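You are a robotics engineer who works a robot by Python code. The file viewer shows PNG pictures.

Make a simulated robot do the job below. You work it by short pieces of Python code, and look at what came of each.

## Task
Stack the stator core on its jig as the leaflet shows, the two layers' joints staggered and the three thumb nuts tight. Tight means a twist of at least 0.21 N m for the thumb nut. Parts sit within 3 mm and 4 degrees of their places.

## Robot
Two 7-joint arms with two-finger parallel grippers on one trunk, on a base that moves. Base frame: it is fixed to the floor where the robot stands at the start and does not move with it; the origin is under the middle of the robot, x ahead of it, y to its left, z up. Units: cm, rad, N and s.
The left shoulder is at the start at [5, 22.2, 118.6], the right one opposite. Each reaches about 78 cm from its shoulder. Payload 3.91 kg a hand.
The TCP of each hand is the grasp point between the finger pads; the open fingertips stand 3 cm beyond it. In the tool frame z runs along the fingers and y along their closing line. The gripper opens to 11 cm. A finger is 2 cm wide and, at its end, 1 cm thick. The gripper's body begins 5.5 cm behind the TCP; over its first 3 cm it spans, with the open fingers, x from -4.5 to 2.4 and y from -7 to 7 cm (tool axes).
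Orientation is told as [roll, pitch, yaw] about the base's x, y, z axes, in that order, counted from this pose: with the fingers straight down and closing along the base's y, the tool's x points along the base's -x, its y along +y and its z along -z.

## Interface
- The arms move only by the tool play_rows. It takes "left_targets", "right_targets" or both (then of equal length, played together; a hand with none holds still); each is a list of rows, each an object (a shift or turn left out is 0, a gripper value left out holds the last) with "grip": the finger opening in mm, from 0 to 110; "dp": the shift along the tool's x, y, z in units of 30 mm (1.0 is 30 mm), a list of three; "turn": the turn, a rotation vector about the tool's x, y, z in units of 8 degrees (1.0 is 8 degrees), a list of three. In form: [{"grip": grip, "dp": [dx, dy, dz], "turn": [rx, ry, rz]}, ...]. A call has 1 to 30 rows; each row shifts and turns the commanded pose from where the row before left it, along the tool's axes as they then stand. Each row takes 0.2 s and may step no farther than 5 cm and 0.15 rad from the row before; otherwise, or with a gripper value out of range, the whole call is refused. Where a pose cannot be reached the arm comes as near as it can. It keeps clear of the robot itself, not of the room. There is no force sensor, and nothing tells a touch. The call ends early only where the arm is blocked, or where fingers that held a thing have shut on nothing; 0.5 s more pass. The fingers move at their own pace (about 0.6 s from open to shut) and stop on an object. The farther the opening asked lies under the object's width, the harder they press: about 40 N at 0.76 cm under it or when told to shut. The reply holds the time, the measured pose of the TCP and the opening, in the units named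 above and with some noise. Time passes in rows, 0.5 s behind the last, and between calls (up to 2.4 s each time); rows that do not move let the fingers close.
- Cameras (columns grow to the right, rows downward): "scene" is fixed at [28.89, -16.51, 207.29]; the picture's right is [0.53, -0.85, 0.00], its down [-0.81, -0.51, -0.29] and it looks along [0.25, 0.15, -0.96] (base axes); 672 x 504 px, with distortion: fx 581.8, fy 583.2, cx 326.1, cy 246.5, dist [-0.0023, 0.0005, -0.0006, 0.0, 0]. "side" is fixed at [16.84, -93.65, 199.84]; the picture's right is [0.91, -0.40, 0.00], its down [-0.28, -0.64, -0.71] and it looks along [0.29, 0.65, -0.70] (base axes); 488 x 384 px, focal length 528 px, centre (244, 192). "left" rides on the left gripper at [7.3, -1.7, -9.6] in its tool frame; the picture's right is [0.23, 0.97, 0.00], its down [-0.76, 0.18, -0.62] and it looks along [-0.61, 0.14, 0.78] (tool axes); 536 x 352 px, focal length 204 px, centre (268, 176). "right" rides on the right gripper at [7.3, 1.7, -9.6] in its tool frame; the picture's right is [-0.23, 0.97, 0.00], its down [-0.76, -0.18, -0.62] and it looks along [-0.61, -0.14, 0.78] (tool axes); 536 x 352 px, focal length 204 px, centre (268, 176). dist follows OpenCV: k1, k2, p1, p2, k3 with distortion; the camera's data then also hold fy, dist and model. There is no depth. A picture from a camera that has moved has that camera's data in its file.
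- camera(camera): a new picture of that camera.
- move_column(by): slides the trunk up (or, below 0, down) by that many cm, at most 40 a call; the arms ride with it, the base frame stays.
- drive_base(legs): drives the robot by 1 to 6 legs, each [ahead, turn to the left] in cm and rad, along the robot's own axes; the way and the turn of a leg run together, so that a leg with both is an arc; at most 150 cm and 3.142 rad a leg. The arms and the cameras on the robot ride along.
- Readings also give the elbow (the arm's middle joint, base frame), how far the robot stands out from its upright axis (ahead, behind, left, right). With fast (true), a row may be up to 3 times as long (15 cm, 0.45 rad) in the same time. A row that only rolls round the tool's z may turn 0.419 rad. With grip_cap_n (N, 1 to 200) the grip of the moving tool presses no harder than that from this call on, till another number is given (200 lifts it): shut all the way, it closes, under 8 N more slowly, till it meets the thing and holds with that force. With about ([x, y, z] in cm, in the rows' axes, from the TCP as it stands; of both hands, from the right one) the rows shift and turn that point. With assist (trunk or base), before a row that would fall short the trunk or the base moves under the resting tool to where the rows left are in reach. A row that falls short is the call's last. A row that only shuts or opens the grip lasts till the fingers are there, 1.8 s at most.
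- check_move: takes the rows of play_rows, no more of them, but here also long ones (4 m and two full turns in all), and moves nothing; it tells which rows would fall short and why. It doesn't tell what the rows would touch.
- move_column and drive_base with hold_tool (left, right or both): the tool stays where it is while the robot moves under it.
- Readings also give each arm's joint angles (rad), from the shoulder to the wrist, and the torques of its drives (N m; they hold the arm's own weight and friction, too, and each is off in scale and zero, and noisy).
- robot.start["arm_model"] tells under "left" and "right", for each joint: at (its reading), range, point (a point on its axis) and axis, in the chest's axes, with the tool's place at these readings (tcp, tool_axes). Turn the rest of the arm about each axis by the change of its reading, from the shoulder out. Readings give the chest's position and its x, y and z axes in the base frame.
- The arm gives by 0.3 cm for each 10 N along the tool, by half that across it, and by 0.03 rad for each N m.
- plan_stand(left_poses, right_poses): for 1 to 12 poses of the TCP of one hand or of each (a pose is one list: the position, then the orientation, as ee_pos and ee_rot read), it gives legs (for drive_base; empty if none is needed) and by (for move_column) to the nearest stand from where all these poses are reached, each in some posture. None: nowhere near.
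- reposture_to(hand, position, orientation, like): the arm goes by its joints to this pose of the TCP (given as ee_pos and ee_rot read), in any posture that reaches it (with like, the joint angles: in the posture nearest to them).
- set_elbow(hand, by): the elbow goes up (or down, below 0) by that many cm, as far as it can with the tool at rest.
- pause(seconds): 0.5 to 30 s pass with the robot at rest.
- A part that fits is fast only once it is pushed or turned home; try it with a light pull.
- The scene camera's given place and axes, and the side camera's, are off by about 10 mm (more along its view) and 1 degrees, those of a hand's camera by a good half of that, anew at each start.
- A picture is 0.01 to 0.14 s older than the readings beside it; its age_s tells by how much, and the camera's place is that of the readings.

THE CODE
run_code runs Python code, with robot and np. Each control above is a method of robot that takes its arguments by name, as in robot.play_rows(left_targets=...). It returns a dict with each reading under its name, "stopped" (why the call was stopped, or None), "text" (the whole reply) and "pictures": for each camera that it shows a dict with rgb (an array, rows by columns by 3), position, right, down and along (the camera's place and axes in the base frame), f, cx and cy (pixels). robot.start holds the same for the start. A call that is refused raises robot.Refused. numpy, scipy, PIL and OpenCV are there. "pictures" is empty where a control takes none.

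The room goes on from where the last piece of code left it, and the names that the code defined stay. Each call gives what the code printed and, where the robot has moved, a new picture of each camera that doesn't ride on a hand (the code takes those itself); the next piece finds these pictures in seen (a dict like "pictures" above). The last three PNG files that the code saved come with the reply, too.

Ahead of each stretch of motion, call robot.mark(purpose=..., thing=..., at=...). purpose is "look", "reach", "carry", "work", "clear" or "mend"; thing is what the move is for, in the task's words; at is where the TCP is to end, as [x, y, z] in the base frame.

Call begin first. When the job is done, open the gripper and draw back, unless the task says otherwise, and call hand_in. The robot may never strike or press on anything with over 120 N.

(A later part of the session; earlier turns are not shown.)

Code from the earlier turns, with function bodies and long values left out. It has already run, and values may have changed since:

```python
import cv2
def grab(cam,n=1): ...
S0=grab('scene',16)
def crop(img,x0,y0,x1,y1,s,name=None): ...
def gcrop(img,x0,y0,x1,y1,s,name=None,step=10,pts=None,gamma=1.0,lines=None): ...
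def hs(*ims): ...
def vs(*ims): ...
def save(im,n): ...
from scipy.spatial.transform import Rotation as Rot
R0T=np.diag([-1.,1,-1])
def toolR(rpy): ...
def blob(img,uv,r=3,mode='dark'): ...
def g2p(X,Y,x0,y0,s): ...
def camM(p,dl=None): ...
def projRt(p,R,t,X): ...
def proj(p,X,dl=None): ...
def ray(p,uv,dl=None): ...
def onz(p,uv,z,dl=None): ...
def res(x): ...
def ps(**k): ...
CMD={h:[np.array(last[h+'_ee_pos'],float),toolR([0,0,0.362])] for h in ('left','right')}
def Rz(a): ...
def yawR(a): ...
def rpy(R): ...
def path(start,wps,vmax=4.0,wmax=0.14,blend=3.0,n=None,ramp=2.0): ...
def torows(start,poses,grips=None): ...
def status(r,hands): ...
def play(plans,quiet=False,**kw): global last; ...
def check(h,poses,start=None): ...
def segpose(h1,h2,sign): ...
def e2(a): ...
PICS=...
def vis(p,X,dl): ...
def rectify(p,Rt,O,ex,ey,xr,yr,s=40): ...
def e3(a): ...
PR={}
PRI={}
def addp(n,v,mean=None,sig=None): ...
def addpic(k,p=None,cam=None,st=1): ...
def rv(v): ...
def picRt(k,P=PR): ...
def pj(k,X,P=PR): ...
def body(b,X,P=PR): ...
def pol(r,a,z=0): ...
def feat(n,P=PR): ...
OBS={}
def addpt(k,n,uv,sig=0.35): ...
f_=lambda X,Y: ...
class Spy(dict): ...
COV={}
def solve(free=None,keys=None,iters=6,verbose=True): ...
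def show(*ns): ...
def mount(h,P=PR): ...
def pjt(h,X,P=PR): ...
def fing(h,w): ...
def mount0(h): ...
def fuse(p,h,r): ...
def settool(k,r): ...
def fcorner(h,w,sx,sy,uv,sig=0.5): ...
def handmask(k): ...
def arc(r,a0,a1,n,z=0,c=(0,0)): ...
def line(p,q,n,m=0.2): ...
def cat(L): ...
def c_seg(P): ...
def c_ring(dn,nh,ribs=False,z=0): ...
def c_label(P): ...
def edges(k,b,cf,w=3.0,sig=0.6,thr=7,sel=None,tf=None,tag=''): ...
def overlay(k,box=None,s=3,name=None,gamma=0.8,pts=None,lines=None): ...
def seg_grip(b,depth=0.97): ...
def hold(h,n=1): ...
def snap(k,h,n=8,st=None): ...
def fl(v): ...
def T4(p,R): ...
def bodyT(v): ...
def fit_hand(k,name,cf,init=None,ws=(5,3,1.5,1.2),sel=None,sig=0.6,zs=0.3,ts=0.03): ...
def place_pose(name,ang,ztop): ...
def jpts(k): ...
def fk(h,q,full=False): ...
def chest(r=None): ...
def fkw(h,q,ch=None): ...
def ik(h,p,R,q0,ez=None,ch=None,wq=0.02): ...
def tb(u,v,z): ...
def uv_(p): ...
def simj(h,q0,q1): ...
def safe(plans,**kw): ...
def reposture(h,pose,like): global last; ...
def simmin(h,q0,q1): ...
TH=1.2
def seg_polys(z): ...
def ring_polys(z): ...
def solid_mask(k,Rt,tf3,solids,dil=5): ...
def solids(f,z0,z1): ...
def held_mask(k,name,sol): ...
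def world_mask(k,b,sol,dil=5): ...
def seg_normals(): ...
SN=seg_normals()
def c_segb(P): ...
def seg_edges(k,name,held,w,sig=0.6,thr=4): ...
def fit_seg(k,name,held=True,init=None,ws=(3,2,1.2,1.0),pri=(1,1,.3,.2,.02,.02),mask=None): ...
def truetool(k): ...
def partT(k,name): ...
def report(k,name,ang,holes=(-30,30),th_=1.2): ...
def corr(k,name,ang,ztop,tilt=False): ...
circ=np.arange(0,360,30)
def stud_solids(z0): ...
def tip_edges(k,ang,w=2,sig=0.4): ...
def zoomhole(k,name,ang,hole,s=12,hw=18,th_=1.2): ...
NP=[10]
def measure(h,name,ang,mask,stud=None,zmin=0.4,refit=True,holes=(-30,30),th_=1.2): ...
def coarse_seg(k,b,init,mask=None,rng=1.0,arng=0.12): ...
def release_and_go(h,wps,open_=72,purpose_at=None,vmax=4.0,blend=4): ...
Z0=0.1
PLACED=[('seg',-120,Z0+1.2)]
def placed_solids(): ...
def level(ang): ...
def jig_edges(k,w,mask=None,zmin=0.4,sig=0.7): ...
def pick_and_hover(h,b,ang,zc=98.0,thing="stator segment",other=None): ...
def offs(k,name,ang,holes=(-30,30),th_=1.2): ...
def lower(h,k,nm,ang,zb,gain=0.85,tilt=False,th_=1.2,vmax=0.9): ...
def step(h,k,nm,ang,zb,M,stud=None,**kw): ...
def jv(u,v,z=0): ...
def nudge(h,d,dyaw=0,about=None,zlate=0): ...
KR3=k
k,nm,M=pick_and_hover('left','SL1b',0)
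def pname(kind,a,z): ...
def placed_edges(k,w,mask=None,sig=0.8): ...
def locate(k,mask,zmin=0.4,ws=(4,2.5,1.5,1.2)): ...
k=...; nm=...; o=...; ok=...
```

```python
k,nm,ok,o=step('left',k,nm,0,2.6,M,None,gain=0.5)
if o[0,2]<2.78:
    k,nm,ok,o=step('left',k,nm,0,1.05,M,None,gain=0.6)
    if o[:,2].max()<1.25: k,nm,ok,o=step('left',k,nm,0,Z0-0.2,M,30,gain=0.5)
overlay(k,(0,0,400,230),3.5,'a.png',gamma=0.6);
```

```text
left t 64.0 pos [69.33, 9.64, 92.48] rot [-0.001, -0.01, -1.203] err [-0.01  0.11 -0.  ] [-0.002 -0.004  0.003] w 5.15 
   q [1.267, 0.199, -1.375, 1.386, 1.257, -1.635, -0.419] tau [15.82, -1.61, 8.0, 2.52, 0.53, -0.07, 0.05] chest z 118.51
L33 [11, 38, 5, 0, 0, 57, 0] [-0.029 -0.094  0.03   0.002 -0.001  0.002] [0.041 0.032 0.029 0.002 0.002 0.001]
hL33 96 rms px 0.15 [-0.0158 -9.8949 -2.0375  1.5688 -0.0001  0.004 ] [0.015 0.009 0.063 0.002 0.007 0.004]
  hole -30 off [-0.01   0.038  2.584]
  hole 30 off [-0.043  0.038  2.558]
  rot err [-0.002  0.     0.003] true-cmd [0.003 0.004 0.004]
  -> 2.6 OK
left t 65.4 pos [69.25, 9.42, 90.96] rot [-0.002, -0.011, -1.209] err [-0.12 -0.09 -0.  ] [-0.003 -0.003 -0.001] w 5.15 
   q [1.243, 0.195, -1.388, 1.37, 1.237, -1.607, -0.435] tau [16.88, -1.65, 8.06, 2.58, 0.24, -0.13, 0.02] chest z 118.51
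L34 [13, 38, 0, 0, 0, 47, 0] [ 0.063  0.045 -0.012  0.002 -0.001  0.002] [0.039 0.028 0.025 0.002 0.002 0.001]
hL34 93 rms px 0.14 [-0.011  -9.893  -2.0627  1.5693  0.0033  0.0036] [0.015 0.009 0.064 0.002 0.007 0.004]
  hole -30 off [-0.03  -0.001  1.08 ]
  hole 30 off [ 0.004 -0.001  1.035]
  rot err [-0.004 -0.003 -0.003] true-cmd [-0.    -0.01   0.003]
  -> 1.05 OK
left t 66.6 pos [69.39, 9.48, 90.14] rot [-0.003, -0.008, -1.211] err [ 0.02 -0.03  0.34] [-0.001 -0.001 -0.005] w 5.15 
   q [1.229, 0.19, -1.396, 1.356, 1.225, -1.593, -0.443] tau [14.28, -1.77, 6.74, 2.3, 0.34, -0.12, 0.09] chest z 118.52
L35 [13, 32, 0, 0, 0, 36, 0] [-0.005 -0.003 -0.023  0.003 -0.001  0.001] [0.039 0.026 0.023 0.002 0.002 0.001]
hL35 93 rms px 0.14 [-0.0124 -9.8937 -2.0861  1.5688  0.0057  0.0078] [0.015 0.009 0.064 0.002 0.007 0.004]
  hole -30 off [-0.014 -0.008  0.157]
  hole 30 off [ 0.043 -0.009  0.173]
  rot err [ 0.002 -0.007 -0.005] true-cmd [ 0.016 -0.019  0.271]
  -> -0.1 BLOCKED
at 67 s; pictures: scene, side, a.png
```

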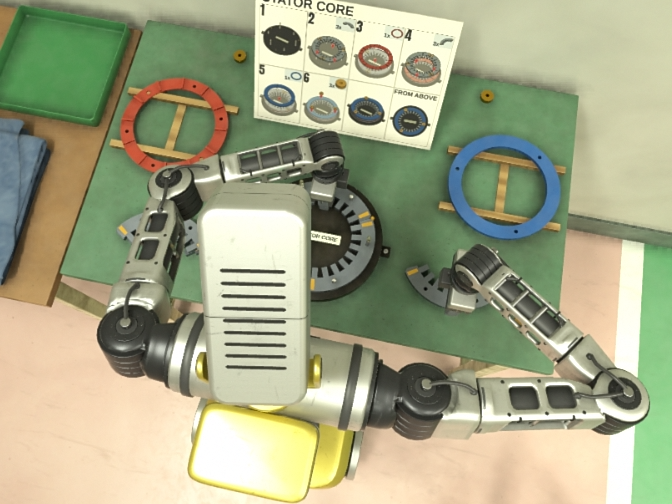

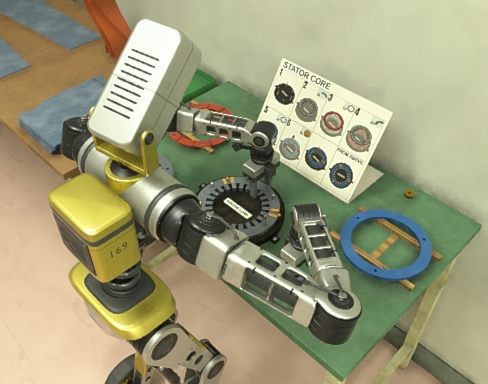

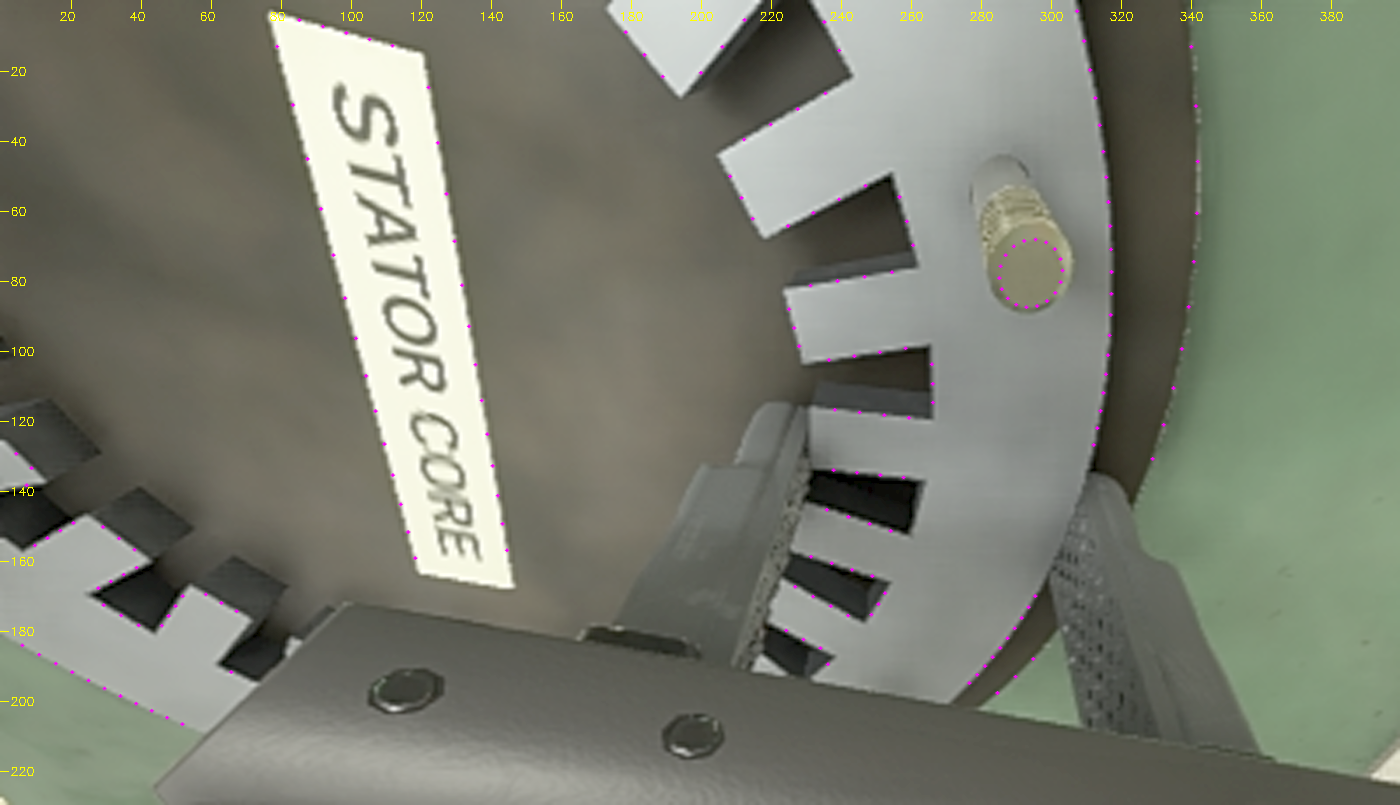

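```python
PLACED.append(('seg',0,Z0+1.2))
JA=PR['jig'][3]; JC=PR['jig'][:2].copy(); ZJ=PR['jig'][2]
def tri(obs):
    A=0;b=0
    for k_,q in obs:
        p=PICS[k_]; R,t=picRt(k_); v=R@np.array([(q[0]+0.5-p['cx'])/p['f'],(q[1]+0.5-p['cy'])/p.get('fy',p['f']),1]); v/=np.linalg.norm(v); Q=np.eye(3)-np.outer(v,v); A=A+Q; b=b+Q@t
    return np.linalg.solve(A,b)
print('leaflet TR',uv_(tri([('S0',(463,22)),('D0',(392.5,112.5))])),'BR',uv_(tri([('S0',(430,149)),('D0',(348,203))])),'BL',uv_(tri([('S0',(254,117.5)),('D0',(249,141))])))
print('slat',uv_(tri([('S0',g2p(714,541,105,70,6)),('L2',g2p(1166,551,0,0,2.6))])) , uv_(tri([('S0',g2p(714,541,105,70,6)),('L1',g2p(880,533,0,0,4))])),uv_(tri([('S0',g2p(805,223,105,70,6)),('L1',g2p(860,738,0,0,4)),('L2',g2p(1166,551,0,0,2.6))])))
show('red','blue','n1','n2','n3'); print([uv_(PR[n][:3]) for n in('red','blue','n1','n2','n3')])
a=np.arange(0,361,2.)
def ringlines(k_,b,r,zs,a=a): return [pj(k_,body(b,pol(r,a,z))) for z in zs]
im1=gcrop(PICS['L2']['rgb'],400,150,536,210,10,gamma=.7)
im2=gcrop(PICS['L2']['rgb'],400,150,536,210,10,gamma=.7,lines=ringlines('L2','red',9.55,(0,-0.4),np.arange(-110,0,2.))+[pj('L2',body('red',np.vstack([pol(9.6,b_,0.4),pol(12.4,b_,0.4)]))) for b_ in(-75,-45,-15)])
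save(vs(im1,im2),'a.png')
save(hs(gcrop(PICS['R2']['rgb'],0,0,130,200,5,gamma=.7,lines=ringlines('R2','blue',12.5,(0,-1.2),np.arange(50,130,2.))),gcrop(PICS['L2']['rgb'],370,0,500,130,7,gamma=.7)),'b.png')
```

```text
leaflet TR [ 41.328 -20.994 111.18 ] BR [ 26.484 -21.138  85.201] BL [26.298 20.886 85.178]
slat [14.899 26.834 90.907] [13.834 24.943 86.067] [27.945 24.951 85.921]
red [65.1369 49.0654 86.4745  0.1887] +- [0.083 0.086 0.086 0.002]
blue [ 92.5444 -22.8655  87.2265   1.76  ] +- [0.096 0.082 0.097 0.003]
n1 [88.8381 47.0424 86.332 ] +- [0.138 0.142 0.127]
n2 [111.3024  -8.939   86.3319] +- [0.154 0.116 0.126]
n3 [ 67.5286 -40.3386  86.332 ] +- [0.09  0.093 0.124]
[array([20.037, 38.494, 86.475]), array([ 19.986, -38.481,  87.227]), array([41.458, 28.15 , 86.332]), array([ 42.477, -32.161,  86.332]), array([ -9.617, -45.882,  86.332])]
at 67 s; pictures: a.png, b.png
```

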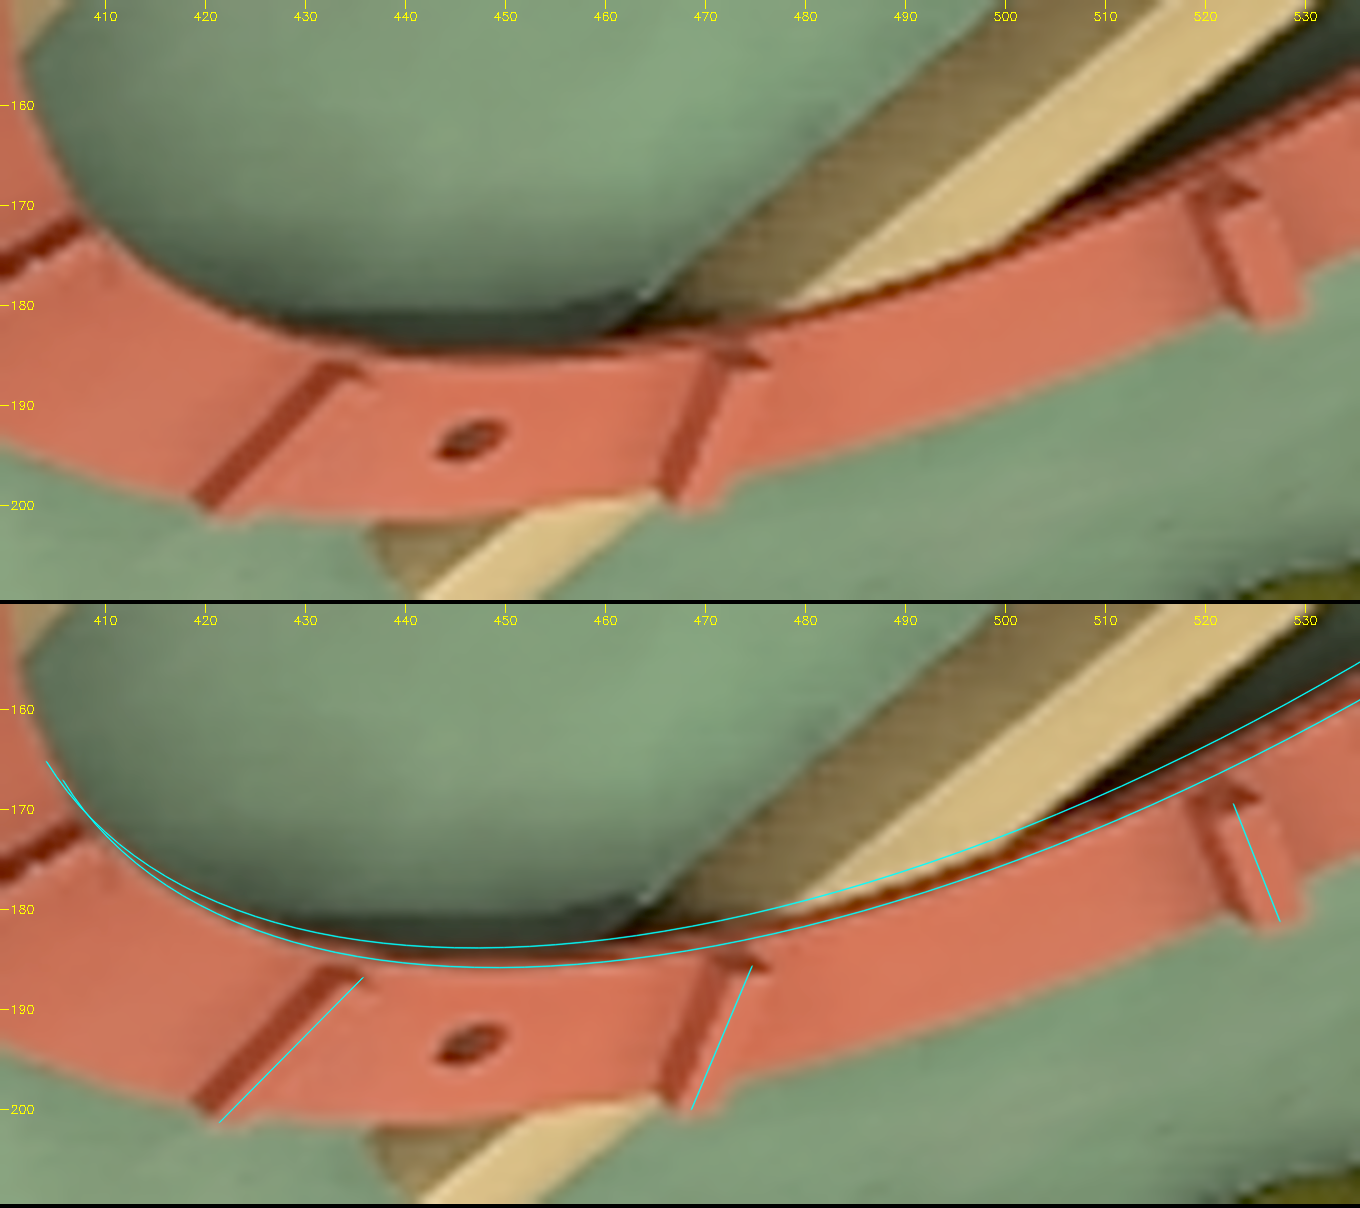

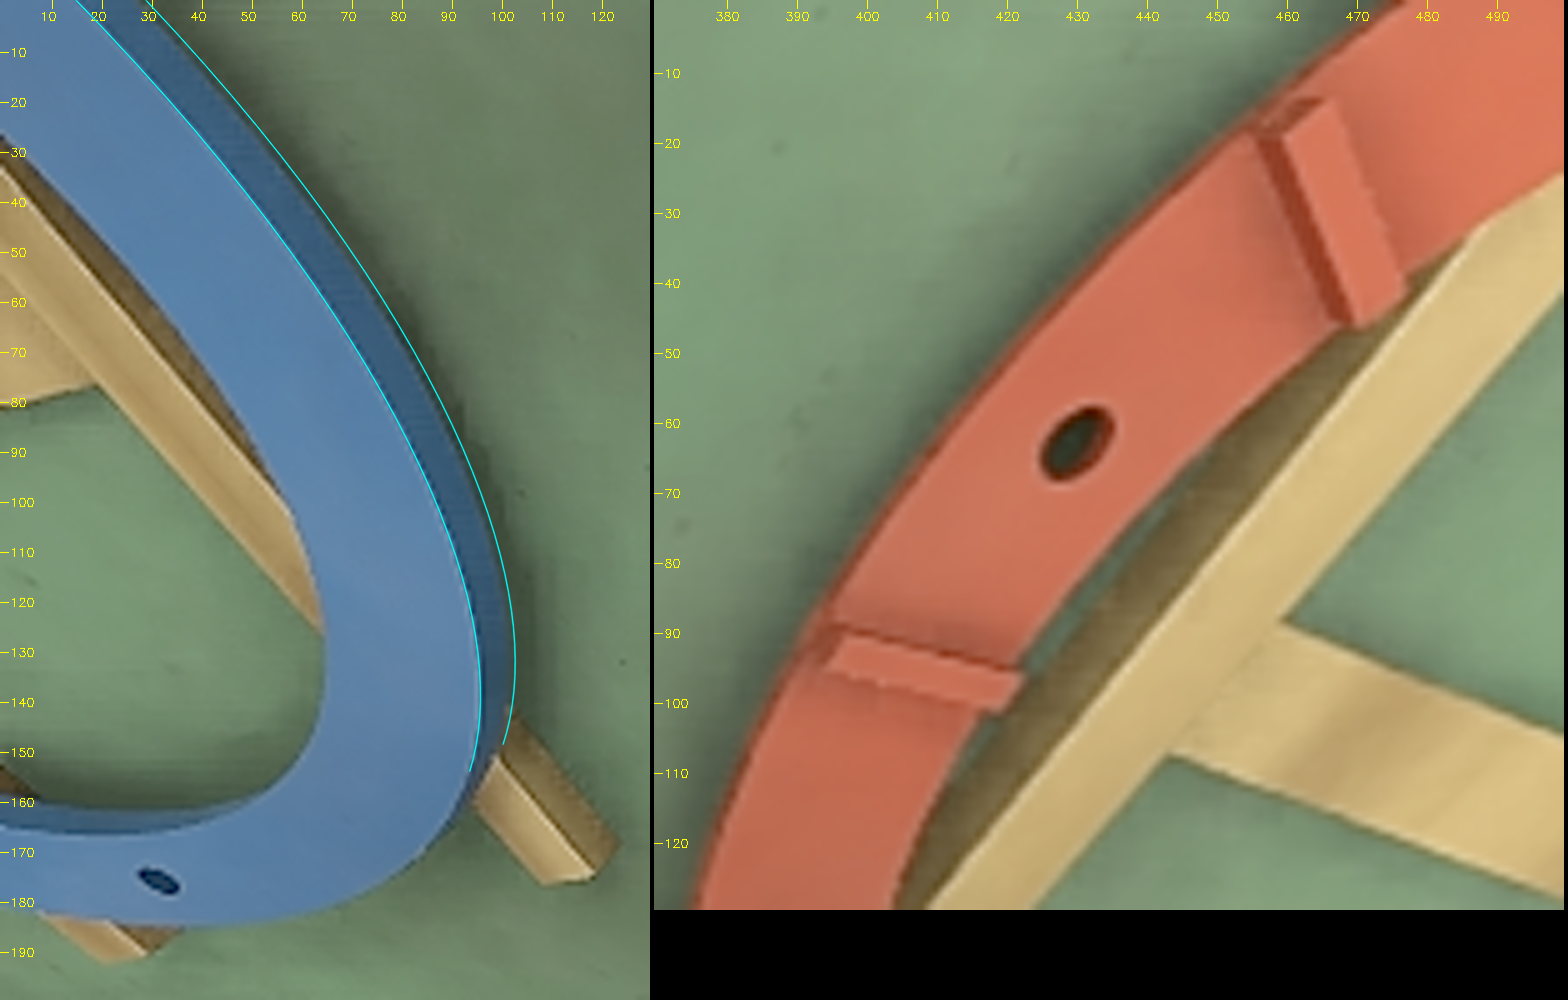

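```python
def ring_grip(b,phi,depth,side):
    """phi: angle in the ring's own frame; side=+1: the ring's centre lies toward tool +y"""
    v=PR[b]; a=v[3]+np.radians(phi); R=yawR(a+side*np.pi/2); return np.r_[v[:2]+11.0*e2(a),v[2]-depth+3.0]-R[:,0]*0.06,R
g=ring_grip('red',-90,0.48,+1); print(uv_(g[0]),np.degrees(rpy(g[1])[2]-JA)); p0,Rc=CMD['left']
pl_=release_and_go('left',[(np.r_[p0[:2],98.5],yawR(rpy(Rc)[2]+0.1)),(np.r_[g[0][:2],96.5],Rz(-0.1)@g[1]),(g[0]+[0,0,4],g[1])])
n=len(pl_[0]); gr=[72]+[None]*5+list(np.linspace(68,50,5))+[None]*(n-11)
robot.mark(purpose="clear",thing="stator segment",at=fl(np.r_[p0[:2],98.5]))
print(check('left',pl_[0]+[g]))
safe({'left':(pl_[0][:1],gr[:1])},quiet=True)
robot.mark(purpose="reach",thing="red spacer ring",at=fl(g[0]))
safe({'left':(pl_[0][1:],gr[1:])})
k='L%d'%NP[0]; NP[0]+=1; snap(k,'left'); KRED=k
addp('rth',[0.28],None,0.1); addp('bth',[1.05],None,0.15)
def ring_edges(k,name,kind,held,w,sig=0.6,tf=None,cam=None,mask=None):
    h=PICS[k]['cam']; dn,tn,nh=('rd','rth',6) if kind=='red' else ('bd','bth',3)
    if held: tf3=lambda X,P=PR:body(name,X,P)@R0T; Rt=mount(h); tf=lambda X,P:pjt(h,tf3(X,P),P); cam=R0T@Rt[1]
    else: tf3=lambda X,P=PR:body(name,X,P); Rt=picRt(k); tf=lambda X,P:pj(k,tf3(X,P),P); cam=Rt[1]
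    cam=(np.linalg.inv(bodyT(PR[name]))@np.r_[cam,1])[:3]
    m=np.zeros(PICS[k]['rgb'].shape[:2],np.uint8) if mask is None else mask.copy()
    if kind=='red':
        ribs=[np.array([[x,y,z] for x in(9.55,12.5) for y in(-.25,.25) for z in(0,.36)])@Rz(np.radians(a)).T for a in np.arange(15,360,30)]
        m|=solid_mask(k,Rt,tf3,ribs,5 if h in('left','right') else 3)
    PICS[k]['xmask']=m
    a=np.arange(0,360,2.); d=np.tile(np.arange(0,360,22.5),nh); b=np.repeat(np.arange(nh)*360/nh,16)
    def top(P): return np.vstack([pol(P[dn][0],a),pol(P[dn][1],a),pol(P['Rp'][0],b)+pol(P['sd'][4],d)]),np.vstack([pol(1,a+90),pol(1,a+90),pol(1,d+90)])
    def bot(P): X,T=top(P); return X-[0,0,P[tn][0]],T
    N=np.vstack([-pol(1,a),pol(1,a),-pol(1,d)]); X,T=top(PR); vis_=((cam-X)*N).sum(1)>0; fr=((tf3(X)-Rt[1])@Rt[0])[:,2]>2
    uv=tf(X,PR); t=tf(X+.01*T,PR)-uv; t/=np.linalg.norm(t,axis=1)[:,None]; dd=tf(bot(PR)[0],PR)-uv; wd=np.abs(dd[:,0]*t[:,1]-dd[:,1]*t[:,0])
    ishole=np.arange(len(X))>=360
    n1=edges(k,name,top,w=w,tf=tf,sig=sig,thr=6,sel=lambda X,uv:fr&((~vis_)|(wd>max(3.0,1.5*w))))
    n2=edges(k,name,bot,w=w,tf=tf,sig=1.5*sig,thr=6,tag='b',sel=lambda X,uv:fr&vis_&((wd<0.8)|((wd>max(3.0,1.5*w))&~ishole)))
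    return n1,n2
def fit_ring(k,name,kind,held=True,init=None,ws=(3,2,1.2,1.0),pri=(1,1,.3,.2,.03,.03),mask=None):
    if init is not None: addp(name,init,None,pri[:len(init)])
    for w in ws: n=ring_edges(k,name,kind,held,w,mask=mask); solve([name],iters=5,verbose=False)
    print(name,n,'rms px',(0.6*np.sqrt(np.mean(OBS[(k,name,'e')](PR)**2))).round(2),np.array2string(PR[name],precision=4),np.array2string(COV[name],precision=4))
    if held: PICS[k]['xmask']=held_mask(k,name,solids(ring_polys,0.35 if kind=='red' else 0,-PR['rth' if kind=='red' else 'bth'][0]))
fit_ring(k,'redb','red',False,PR['red'],ws=(5,3,2,1.2)); print(ring_grip('redb',-90,0.48,1)[0],g[0])
overlay(k,(136,0,536,240),3.5,'a.png');
```

```text
[18.17  27.654 88.995] -10.087710944685723
every row is in reach
left t 71.2 pos [67.45, 38.13, 92.98] rot [-0.001, 0.003, 0.191] err [ 0.19 -0.14 -0.01] [-0.002  0.003  0.002] w 4.96 
   q [1.229, 0.656, -1.18, 1.173, 1.253, -1.627, 0.283] tau [14.17, 1.42, 5.4, 1.7, 0.03, -0.15, 0.06] chest z 118.55
redb (134, 64) rms px 0.3 [65.1577 49.0066 86.494   0.1903] [0.0062 0.0071 0.0092 0.0012]
[67.297 38.216 89.014] [67.259 38.272 88.995]
at 71 s; pictures: scene, side, a.png
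```

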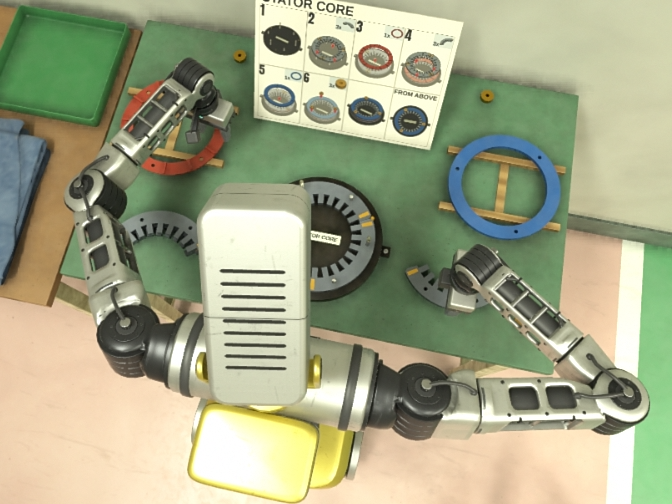

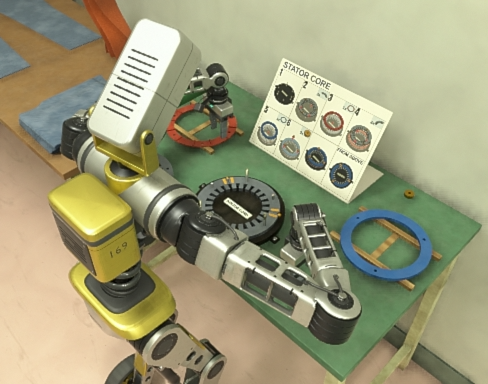

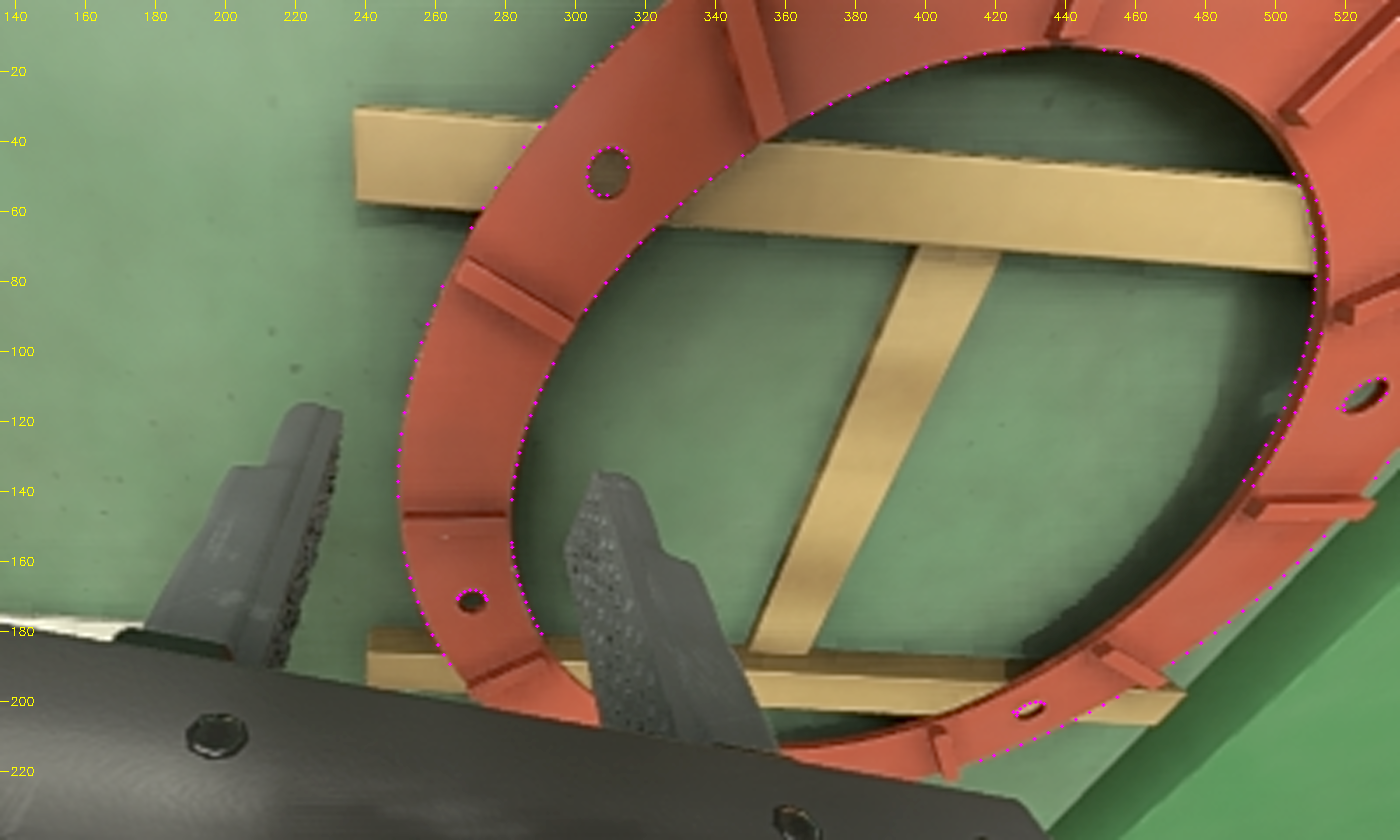

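```python
for key in [key for key in OBS if isinstance(key,tuple) and len(key)==3 and key[1]=='redb']: OBS.pop(key)
PR.pop('redb'); PRI.pop('redb')
snap('S2','scene',12); snap('D2','side',12)
for w in (1.5,1.2):
    for k_ in (KRED,'L1','L2','L26','S0','D0'): ring_edges(k_,'red','red',False,w,sig=0.9)
    for k_ in ('R1','R2','R14',KR3,'S0','D0'): ring_edges(k_,'blue','blue',False,2*w,sig=0.9)
    solve(iters=3)
show('red','rd','rth','blue','bd','bth','sd','cam_left','cam_right','n_'+KRED,'jig')
g=ring_grip('red',-90,0.48,+1)
pp=path(CMD['left'],[g],vmax=2.5)
r=safe({'left':(pp+[pp[-1]]*2,[None]*(len(pp)+1)+[0])})
k='L%d'%NP[0]; NP[0]+=1; snap(k,'left'); nm='h'+k
def inhand_init(k,b):
    p,R=truetool(k); T=np.linalg.inv(T4(p,R@R0T))@bodyT(PR[b]); return np.r_[T[:3,3],np.arctan2(T[1,0],T[0,0]),0,0]
print(inhand_init(k,'red'))
fit_ring(k,nm,'red',True,inhand_init(k,'red'),ws=(5,3,2,1.2))
overlay(k,(136,0,536,240),3.5,'a.png');
save(hs(gcrop(PICS['S2']['rgb'],295,170,400,310,6),gcrop(PICS['D2']['rgb'],180,160,295,255,7)),'b.png')
```

```text
cost 761.8 n 10949 it 2
cost 715.0 n 10966 it 2
red [65.1082 49.0333 86.5478  0.1898] +- [0.05  0.048 0.057 0.001]
rd [ 9.5769 12.4925] +- [0.014 0.018]
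rth [0.2544] +- [0.023]
blue [ 92.5611 -22.8388  87.221    1.7608] +- [0.062 0.057 0.06  0.002]
bd [ 9.5723 12.4848] +- [0.016 0.019]
bth [1.0039] +- [0.018]
sd [ 7.3846  9.5575 12.4929  0.5921  0.4289] +- [0.009 0.011 0.015 0.001 0.002]
cam_left [-0.0451  0.5624 -0.0571 -0.0025  0.0075 -0.008 ] +- [0.026 0.038 0.047 0.001 0.001 0.001]
cam_right [ 0.5396  0.3229 -0.5206  0.0017  0.001   0.0051] +- [0.026 0.034 0.045 0.001 0.001 0.001]
n_L36 [-0.0281  0.0133 -0.0033  0.0002  0.     -0.0003] +- [0.039 0.039 0.038 0.001 0.001 0.001]
jig [60.1505  5.9444 86.6638  0.3652] +- [0.029 0.029 0.05  0.001]
left t 72.8 pos [67.26, 38.24, 88.9] rot [0.001, 0.003, 0.189] err [ 0.02 -0.   -0.17] [ 0.     0.003 -0.001] w 2.92 
   q [1.164, 0.637, -1.189, 1.131, 1.222, -1.55, 0.26] tau [13.34, 2.21, 5.39, 1.48, 0.11, -0.1, 0.02] chest z 118.55
[-0.082 11.041 -2.412  0.001  0.     0.   ]
hL37 (67, 35) rms px 0.32 [-0.0867 10.9948 -2.495  -0.0001 -0.0026 -0.0077] [0.0094 0.0179 0.0346 0.0014 0.0027 0.0029]
at 73 s; pictures: scene, side, a.png, b.png
```

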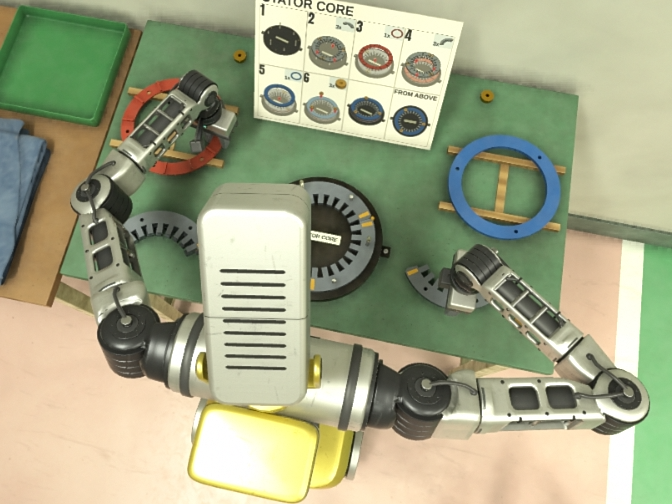

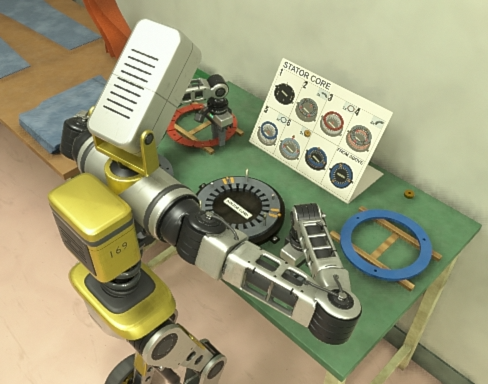

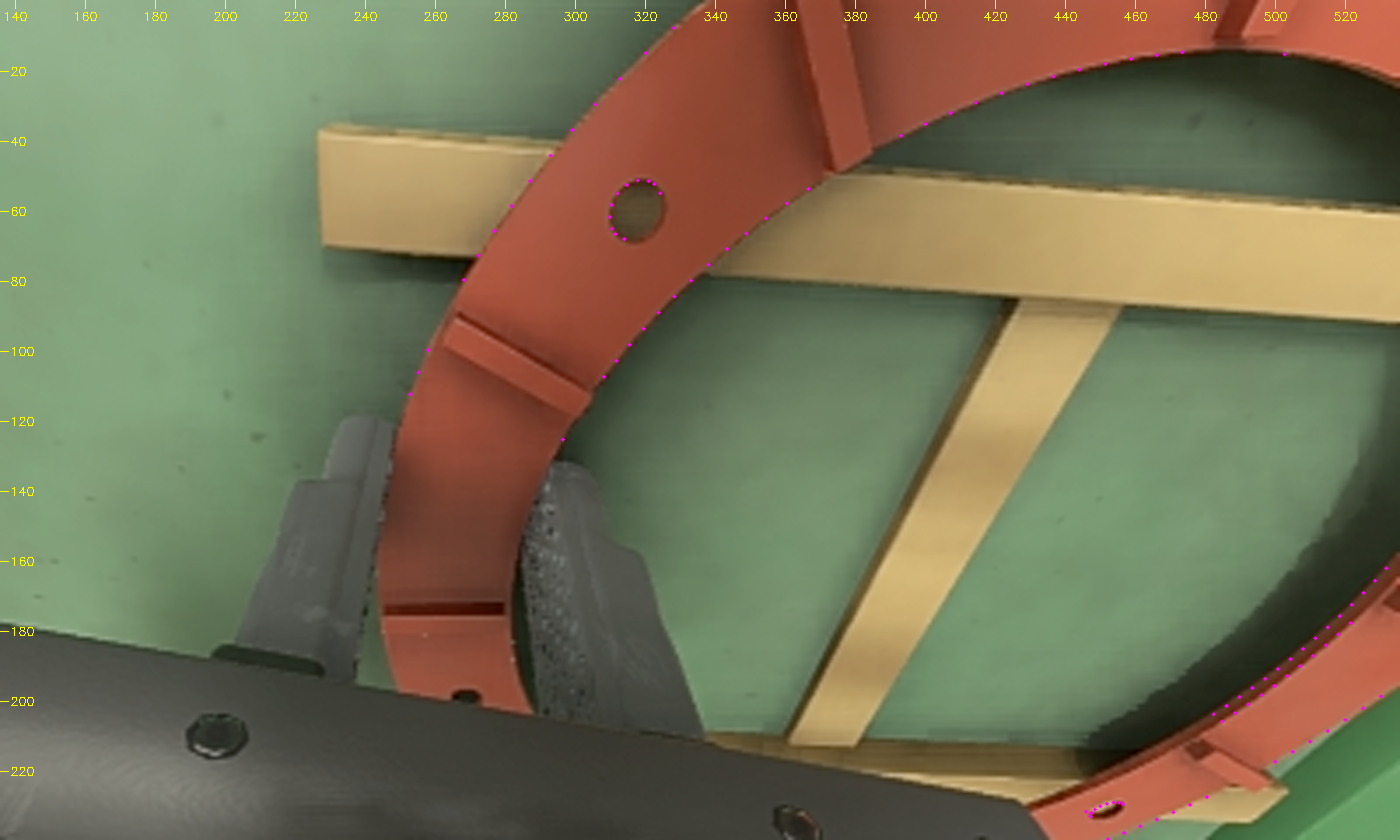

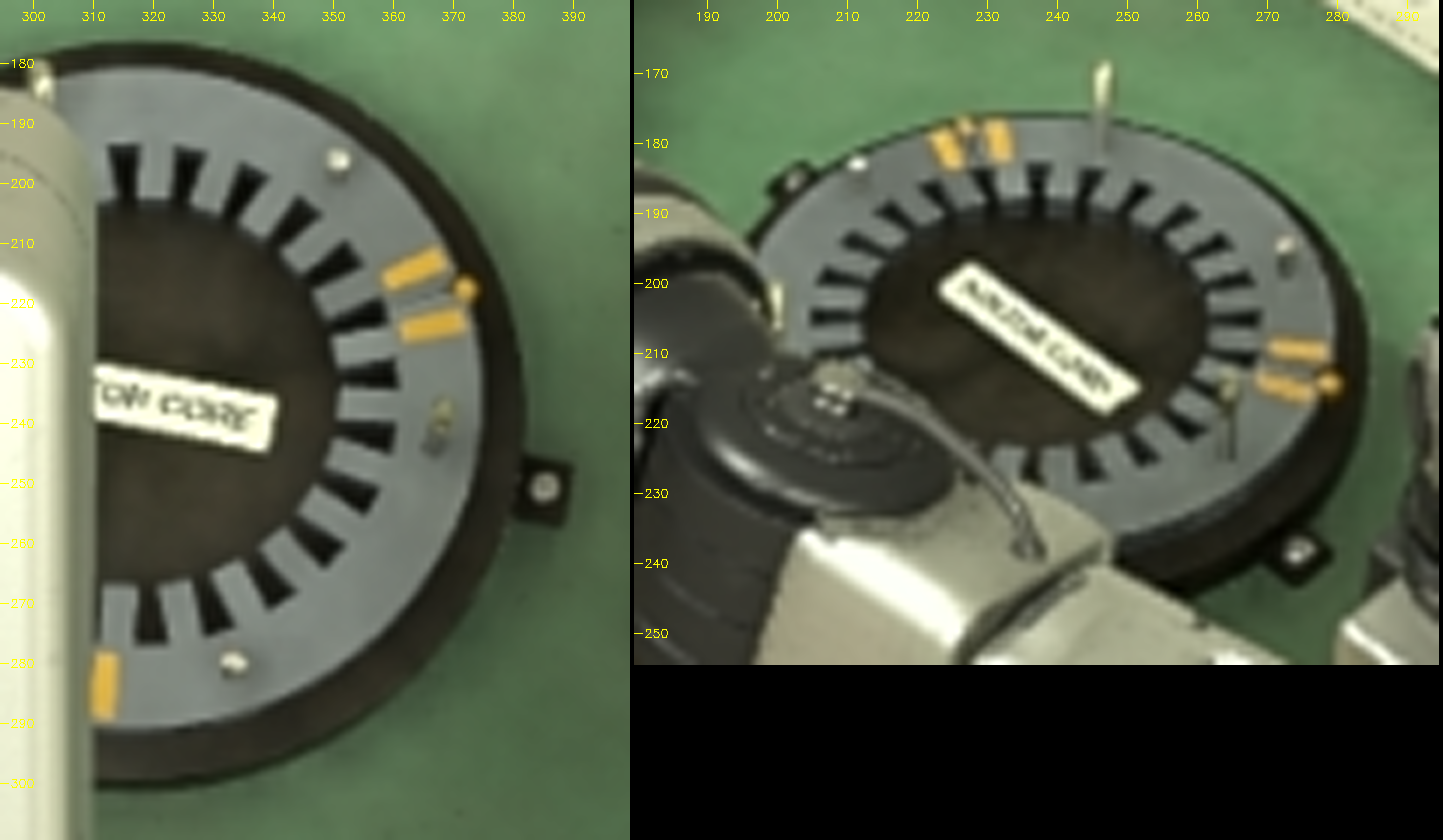

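```python
JA=PR['jig'][3]; JC=PR['jig'][:2].copy(); ZJ=PR['jig'][2]
hv=place_pose(nm,-90,ZJ+6.9+0.27); hv=(hv[0],yawR(rpy(hv[1])[2])); print(uv_(hv[0]),np.degrees(rpy(hv[1])[2]-JA))
p0,Rc=CMD['left']
robot.mark(purpose="carry",thing="red spacer ring",at=fl(hv[0]-[0,0,5.4]))
up=(p0+[0,0,3.5],Rc)
rest=[(tb(11,27.5,97.5),Rz(-0.12)@Rc),(np.r_[hv[0][:2],97.5],hv[1]),hv]
print(check('left',path(CMD['left'],[up]+rest+[(hv[0]-[0,0,5.4],hv[1])],vmax=3.5,wmax=0.11)))
safe({'left':(path(CMD['left'],[up],vmax=2.0,ramp=1.5),None)})
k='L%d'%NP[0]; NP[0]+=1; snap(k,'left'); fit_ring(k,'h'+k,'red',True,PR[nm],ws=(5,3,2,1.2)); nm='h'+k
if np.abs(PR[nm][4:]).max()<0.03:
    hv=place_pose(nm,-90,ZJ+6.8+0.27); rest[-1]=hv
    safe({'left':(path(CMD['left'],rest,vmax=3.5,wmax=0.11,blend=4,ramp=3),None)})
    M=PICS[k]['xmask'].copy()
    k='L%d'%NP[0]; NP[0]+=1; snap(k,'left'); fit_ring(k,'h'+k,'red',True,PR[nm],ws=(3,2,1.2)); nm='h'+k; M=PICS[k]['xmask'].copy(); locate(k,M)
    report(k,nm,-90,holes=(0,120,240),th_=PR['rth'][0])
overlay(k,(136,0,536,260),3.5,'a.png');
```

```text
[-11.001  -0.107  96.299] -89.99248037043911
every row is in reach
left t 73.9 pos [67.07, 38.23, 92.54] rot [-0.003, 0.004, 0.188] err [-0.17 -0.01 -0.03] [-0.004  0.003 -0.002] w 2.92 
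   q [1.211, 0.66, -1.161, 1.176, 1.244, -1.627, 0.274] tau [14.44, 2.01, 5.7, 1.65, -0.02, -0.16, 0.0] chest z 118.55
hL38 (68, 33) rms px 0.16 [-0.0831 11.0031 -2.5049 -0.0006 -0.001  -0.0065] [0.0095 0.0161 0.0281 0.0014 0.0021 0.0028]
left t 77.9 pos [49.77, 1.98, 96.06] rot [-0.002, 0.012, -1.207] err [-0.14  0.07 -0.17] [ 0.004  0.005 -0.002] w 2.92 
   q [1.309, 0.253, -1.494, 2.175, 1.372, -1.733, 0.328] tau [9.85, -0.29, 6.0, 1.25, -0.07, -0.07, 0.02] chest z 118.52
hL39 (65, 34) rms px 0.25 [-0.0791 10.984  -2.4535 -0.0009 -0.0065 -0.0065] [0.0095 0.018  0.0345 0.0014 0.0027 0.003 ]
L39 [8, 36, 18, 3, 0, 9, 34, 143] [ 0.079 -0.13  -0.027  0.002  0.001  0.001] [0.026 0.046 0.039 0.002 0.002 0.001]
  hole 0 off [-0.081 -0.081  6.543]
  hole 120 off [-0.061 -0.093  6.602]
  hole 240 off [-0.06  -0.071  6.748]
  rot err [ 0.008  0.008 -0.001] true-cmd [-0.007 -0.097 -0.213]
at 78 s; pictures: scene, side, a.png
```

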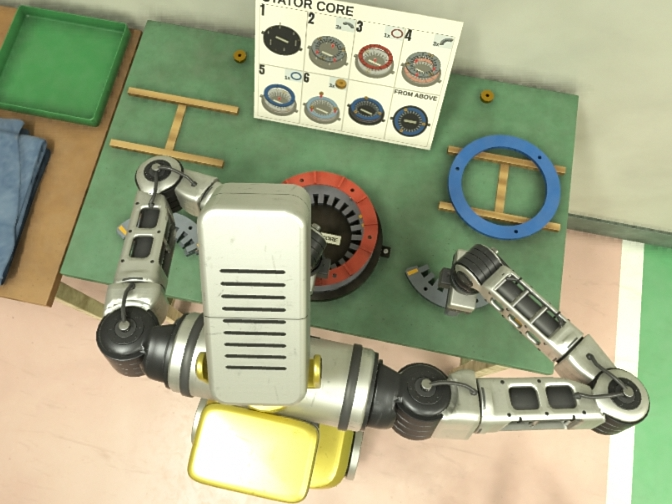

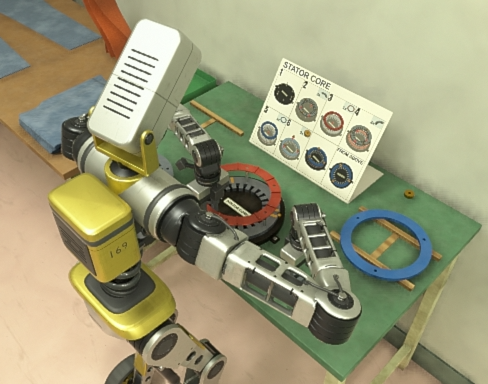

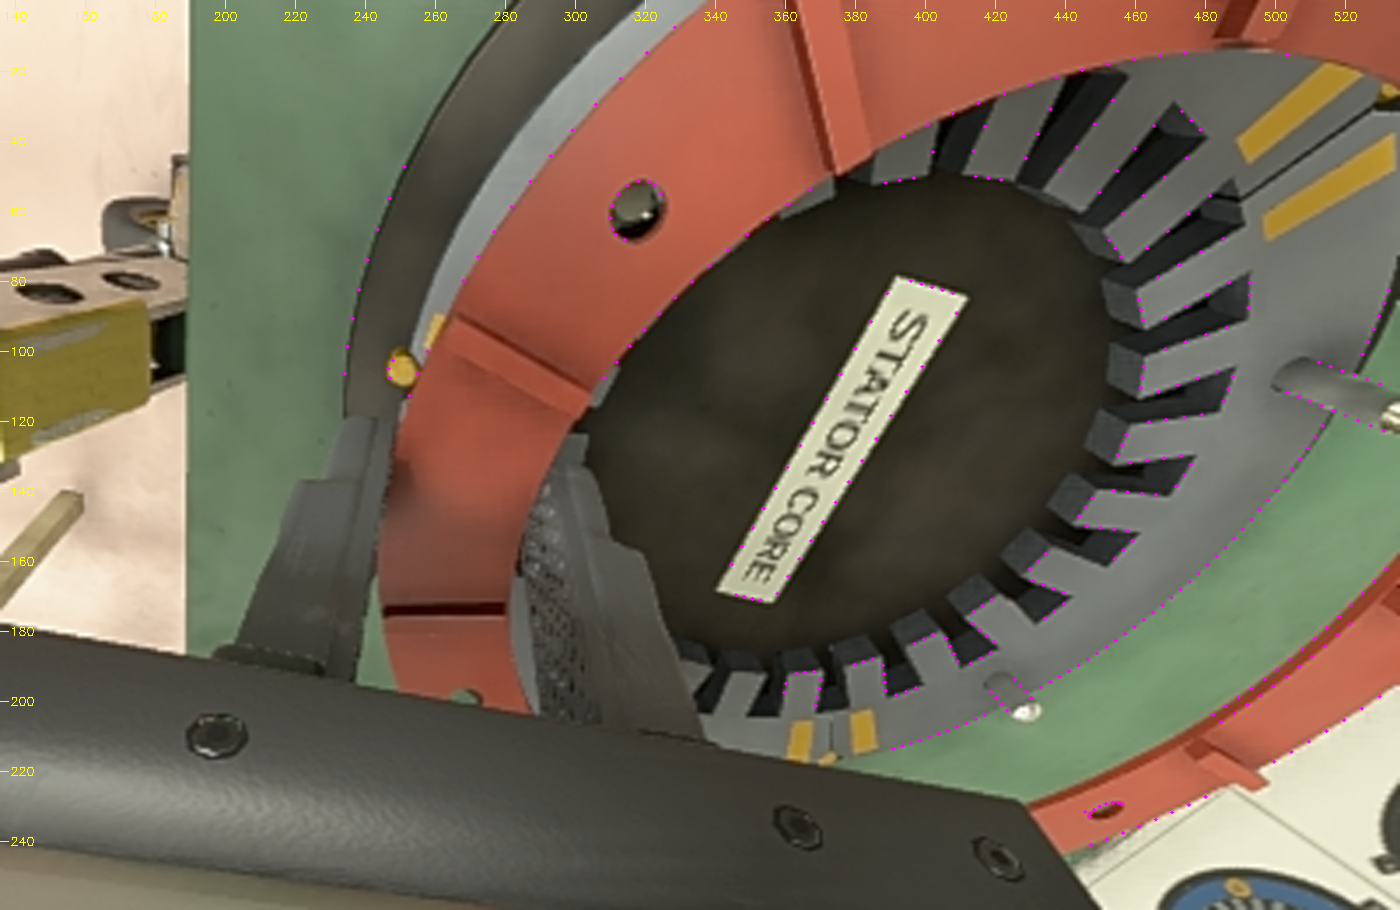

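```python
snap('S3','scene',12); snap('D3','side',12)
def polymask(k,polys):
    m=np.ones(PICS[k]['rgb'].shape[:2],np.uint8)
    for p_ in polys: cv2.fillPoly(m,[np.array(p_,np.int32)],0)
    return m
mS2=polymask('S2',[[(313,170),(400,170),(400,310),(313,310)]]); mD2=polymask('D2',[[(200,160),(290,160),(290,250),(252,250),(248,232),(215,210),(204,207)]])
for w in (1.2,1.0):
    print(jig_edges('S2',w,mS2),placed_edges('S2',w,mS2),jig_edges('D2',w,mD2),placed_edges('D2',w,mD2)); locate(k,M,ws=(1.2,))
    solve(iters=3)
show('jig','cam_scene','cam_side','cam_left',*[n for n in PR if n[0]=='P'])
HOL=(0,120,240); RT=PR['rth'][0]
report(k,'hL38',-90,HOL,RT)
def T2v(T):
    yaw=np.arctan2(T[1,0],T[0,0]); return np.r_[T[:3,3],yaw,Rot.from_matrix(T[:3,:3]@Rz(-yaw)).as_rotvec()[:2]]
mS3=polymask('S3',[[(285,165),(400,165),(400,310),(333,310),(333,215),(313,200),(310,182),(285,180)]]); mD3=polymask('D3',[[(224,155),(290,155),(290,250),(252,250),(248,228),(228,212)]])
def fixed_ring(name,kind,T,ks,masks):
    addp(name,T2v(T),None,[1,1,1,.1,.01,.01])
    for w in (2,1.2,1.0):
        for k_,m_ in zip(ks,masks): ring_edges(k_,name,kind,False,w,sig=0.5,mask=m_)
        solve([name],verbose=False)
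    show(name)
def rep_world(name,ang,holes,th_):
    T=np.linalg.inv(bodyT(PR['jig']))@bodyT(PR[name])
    for a in holes: print('  hole',a,((T@np.r_[pol(11,a,-th_)[0],1])[:3]-pol(11,a+ang)[0]).round(3))
fixed_ring('wred3','red',partT(k,'hL38'),('S3','D3'),(mS3,mD3)); rep_world('wred3',-90,HOL,RT)
save(hs(overlay('S3',(280,160,400,310),6),overlay('D3',(200,150,295,255),8)),'a.png')
```

```text
[32, 22, 41, 0, 12] [79, 0, 65] [12, 38, 64, 0, 15] [35, 41, 89]
L39 [8, 36, 18, 3, 0, 9, 34, 143] [ 0.079 -0.13  -0.027  0.002  0.001  0.001] [0.026 0.046 0.039 0.002 0.002 0.001]
cost 849.3 n 12064 it 2
[32, 22, 43, 0, 12] [80, 0, 65] [12, 38, 64, 0, 12] [36, 41, 89]
L39 [8, 36, 18, 3, 0, 9, 34, 143] [ 0.087 -0.094 -0.027  0.     0.001  0.001] [0.026 0.046 0.039 0.002 0.002 0.001]
cost 852.3 n 12065 it 2
jig [60.1527  5.9548 86.6752  0.3655] +- [0.028 0.029 0.048 0.001]
cam_scene [ 0.1345  0.2057 -0.9334 -0.001  -0.0058 -0.0062] +- [0.148 0.224 0.14  0.002 0.001 0.001]
cam_side [ 0.1039 -0.0731  0.6072 -0.0009  0.0076 -0.0017] +- [0.199 0.196 0.182 0.001 0.001 0.001]
cam_left [-0.0431  0.5642 -0.0542 -0.0024  0.0075 -0.0082] +- [0.025 0.037 0.046 0.001 0.001 0.001]
Pseg-120_13 [-0.0172  0.0414  1.2976 -2.0924] +- [0.007 0.007 0.013 0.001]
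Pseg120_13 [-0.0377  0.0225  1.3136  2.0943] +- [0.014 0.013 0.018 0.002]
Pseg0_13 [ 0.0003 -0.0287  1.2814  0.0008] +- [0.022 0.018 0.029 0.002]
  hole 0 off [-0.057 -0.07   6.465]
  hole 120 off [-0.04  -0.08   6.569]
  hole 240 off [-0.04  -0.06   6.616]
  rot err [ 0.008  0.002 -0.001] true-cmd [-0.    -0.078 -0.204]
wred3 [60.1781  5.8726 93.5024 -1.2051  0.0038  0.0035] +- [0.017 0.016 0.04  0.002 0.003 0.004]
  hole 0 [-0.003 -0.084  6.494]
  hole 120 [-0.008 -0.082  6.555]
  hole 240 [-0.008 -0.087  6.592]
at 78 s; pictures: a.png
```

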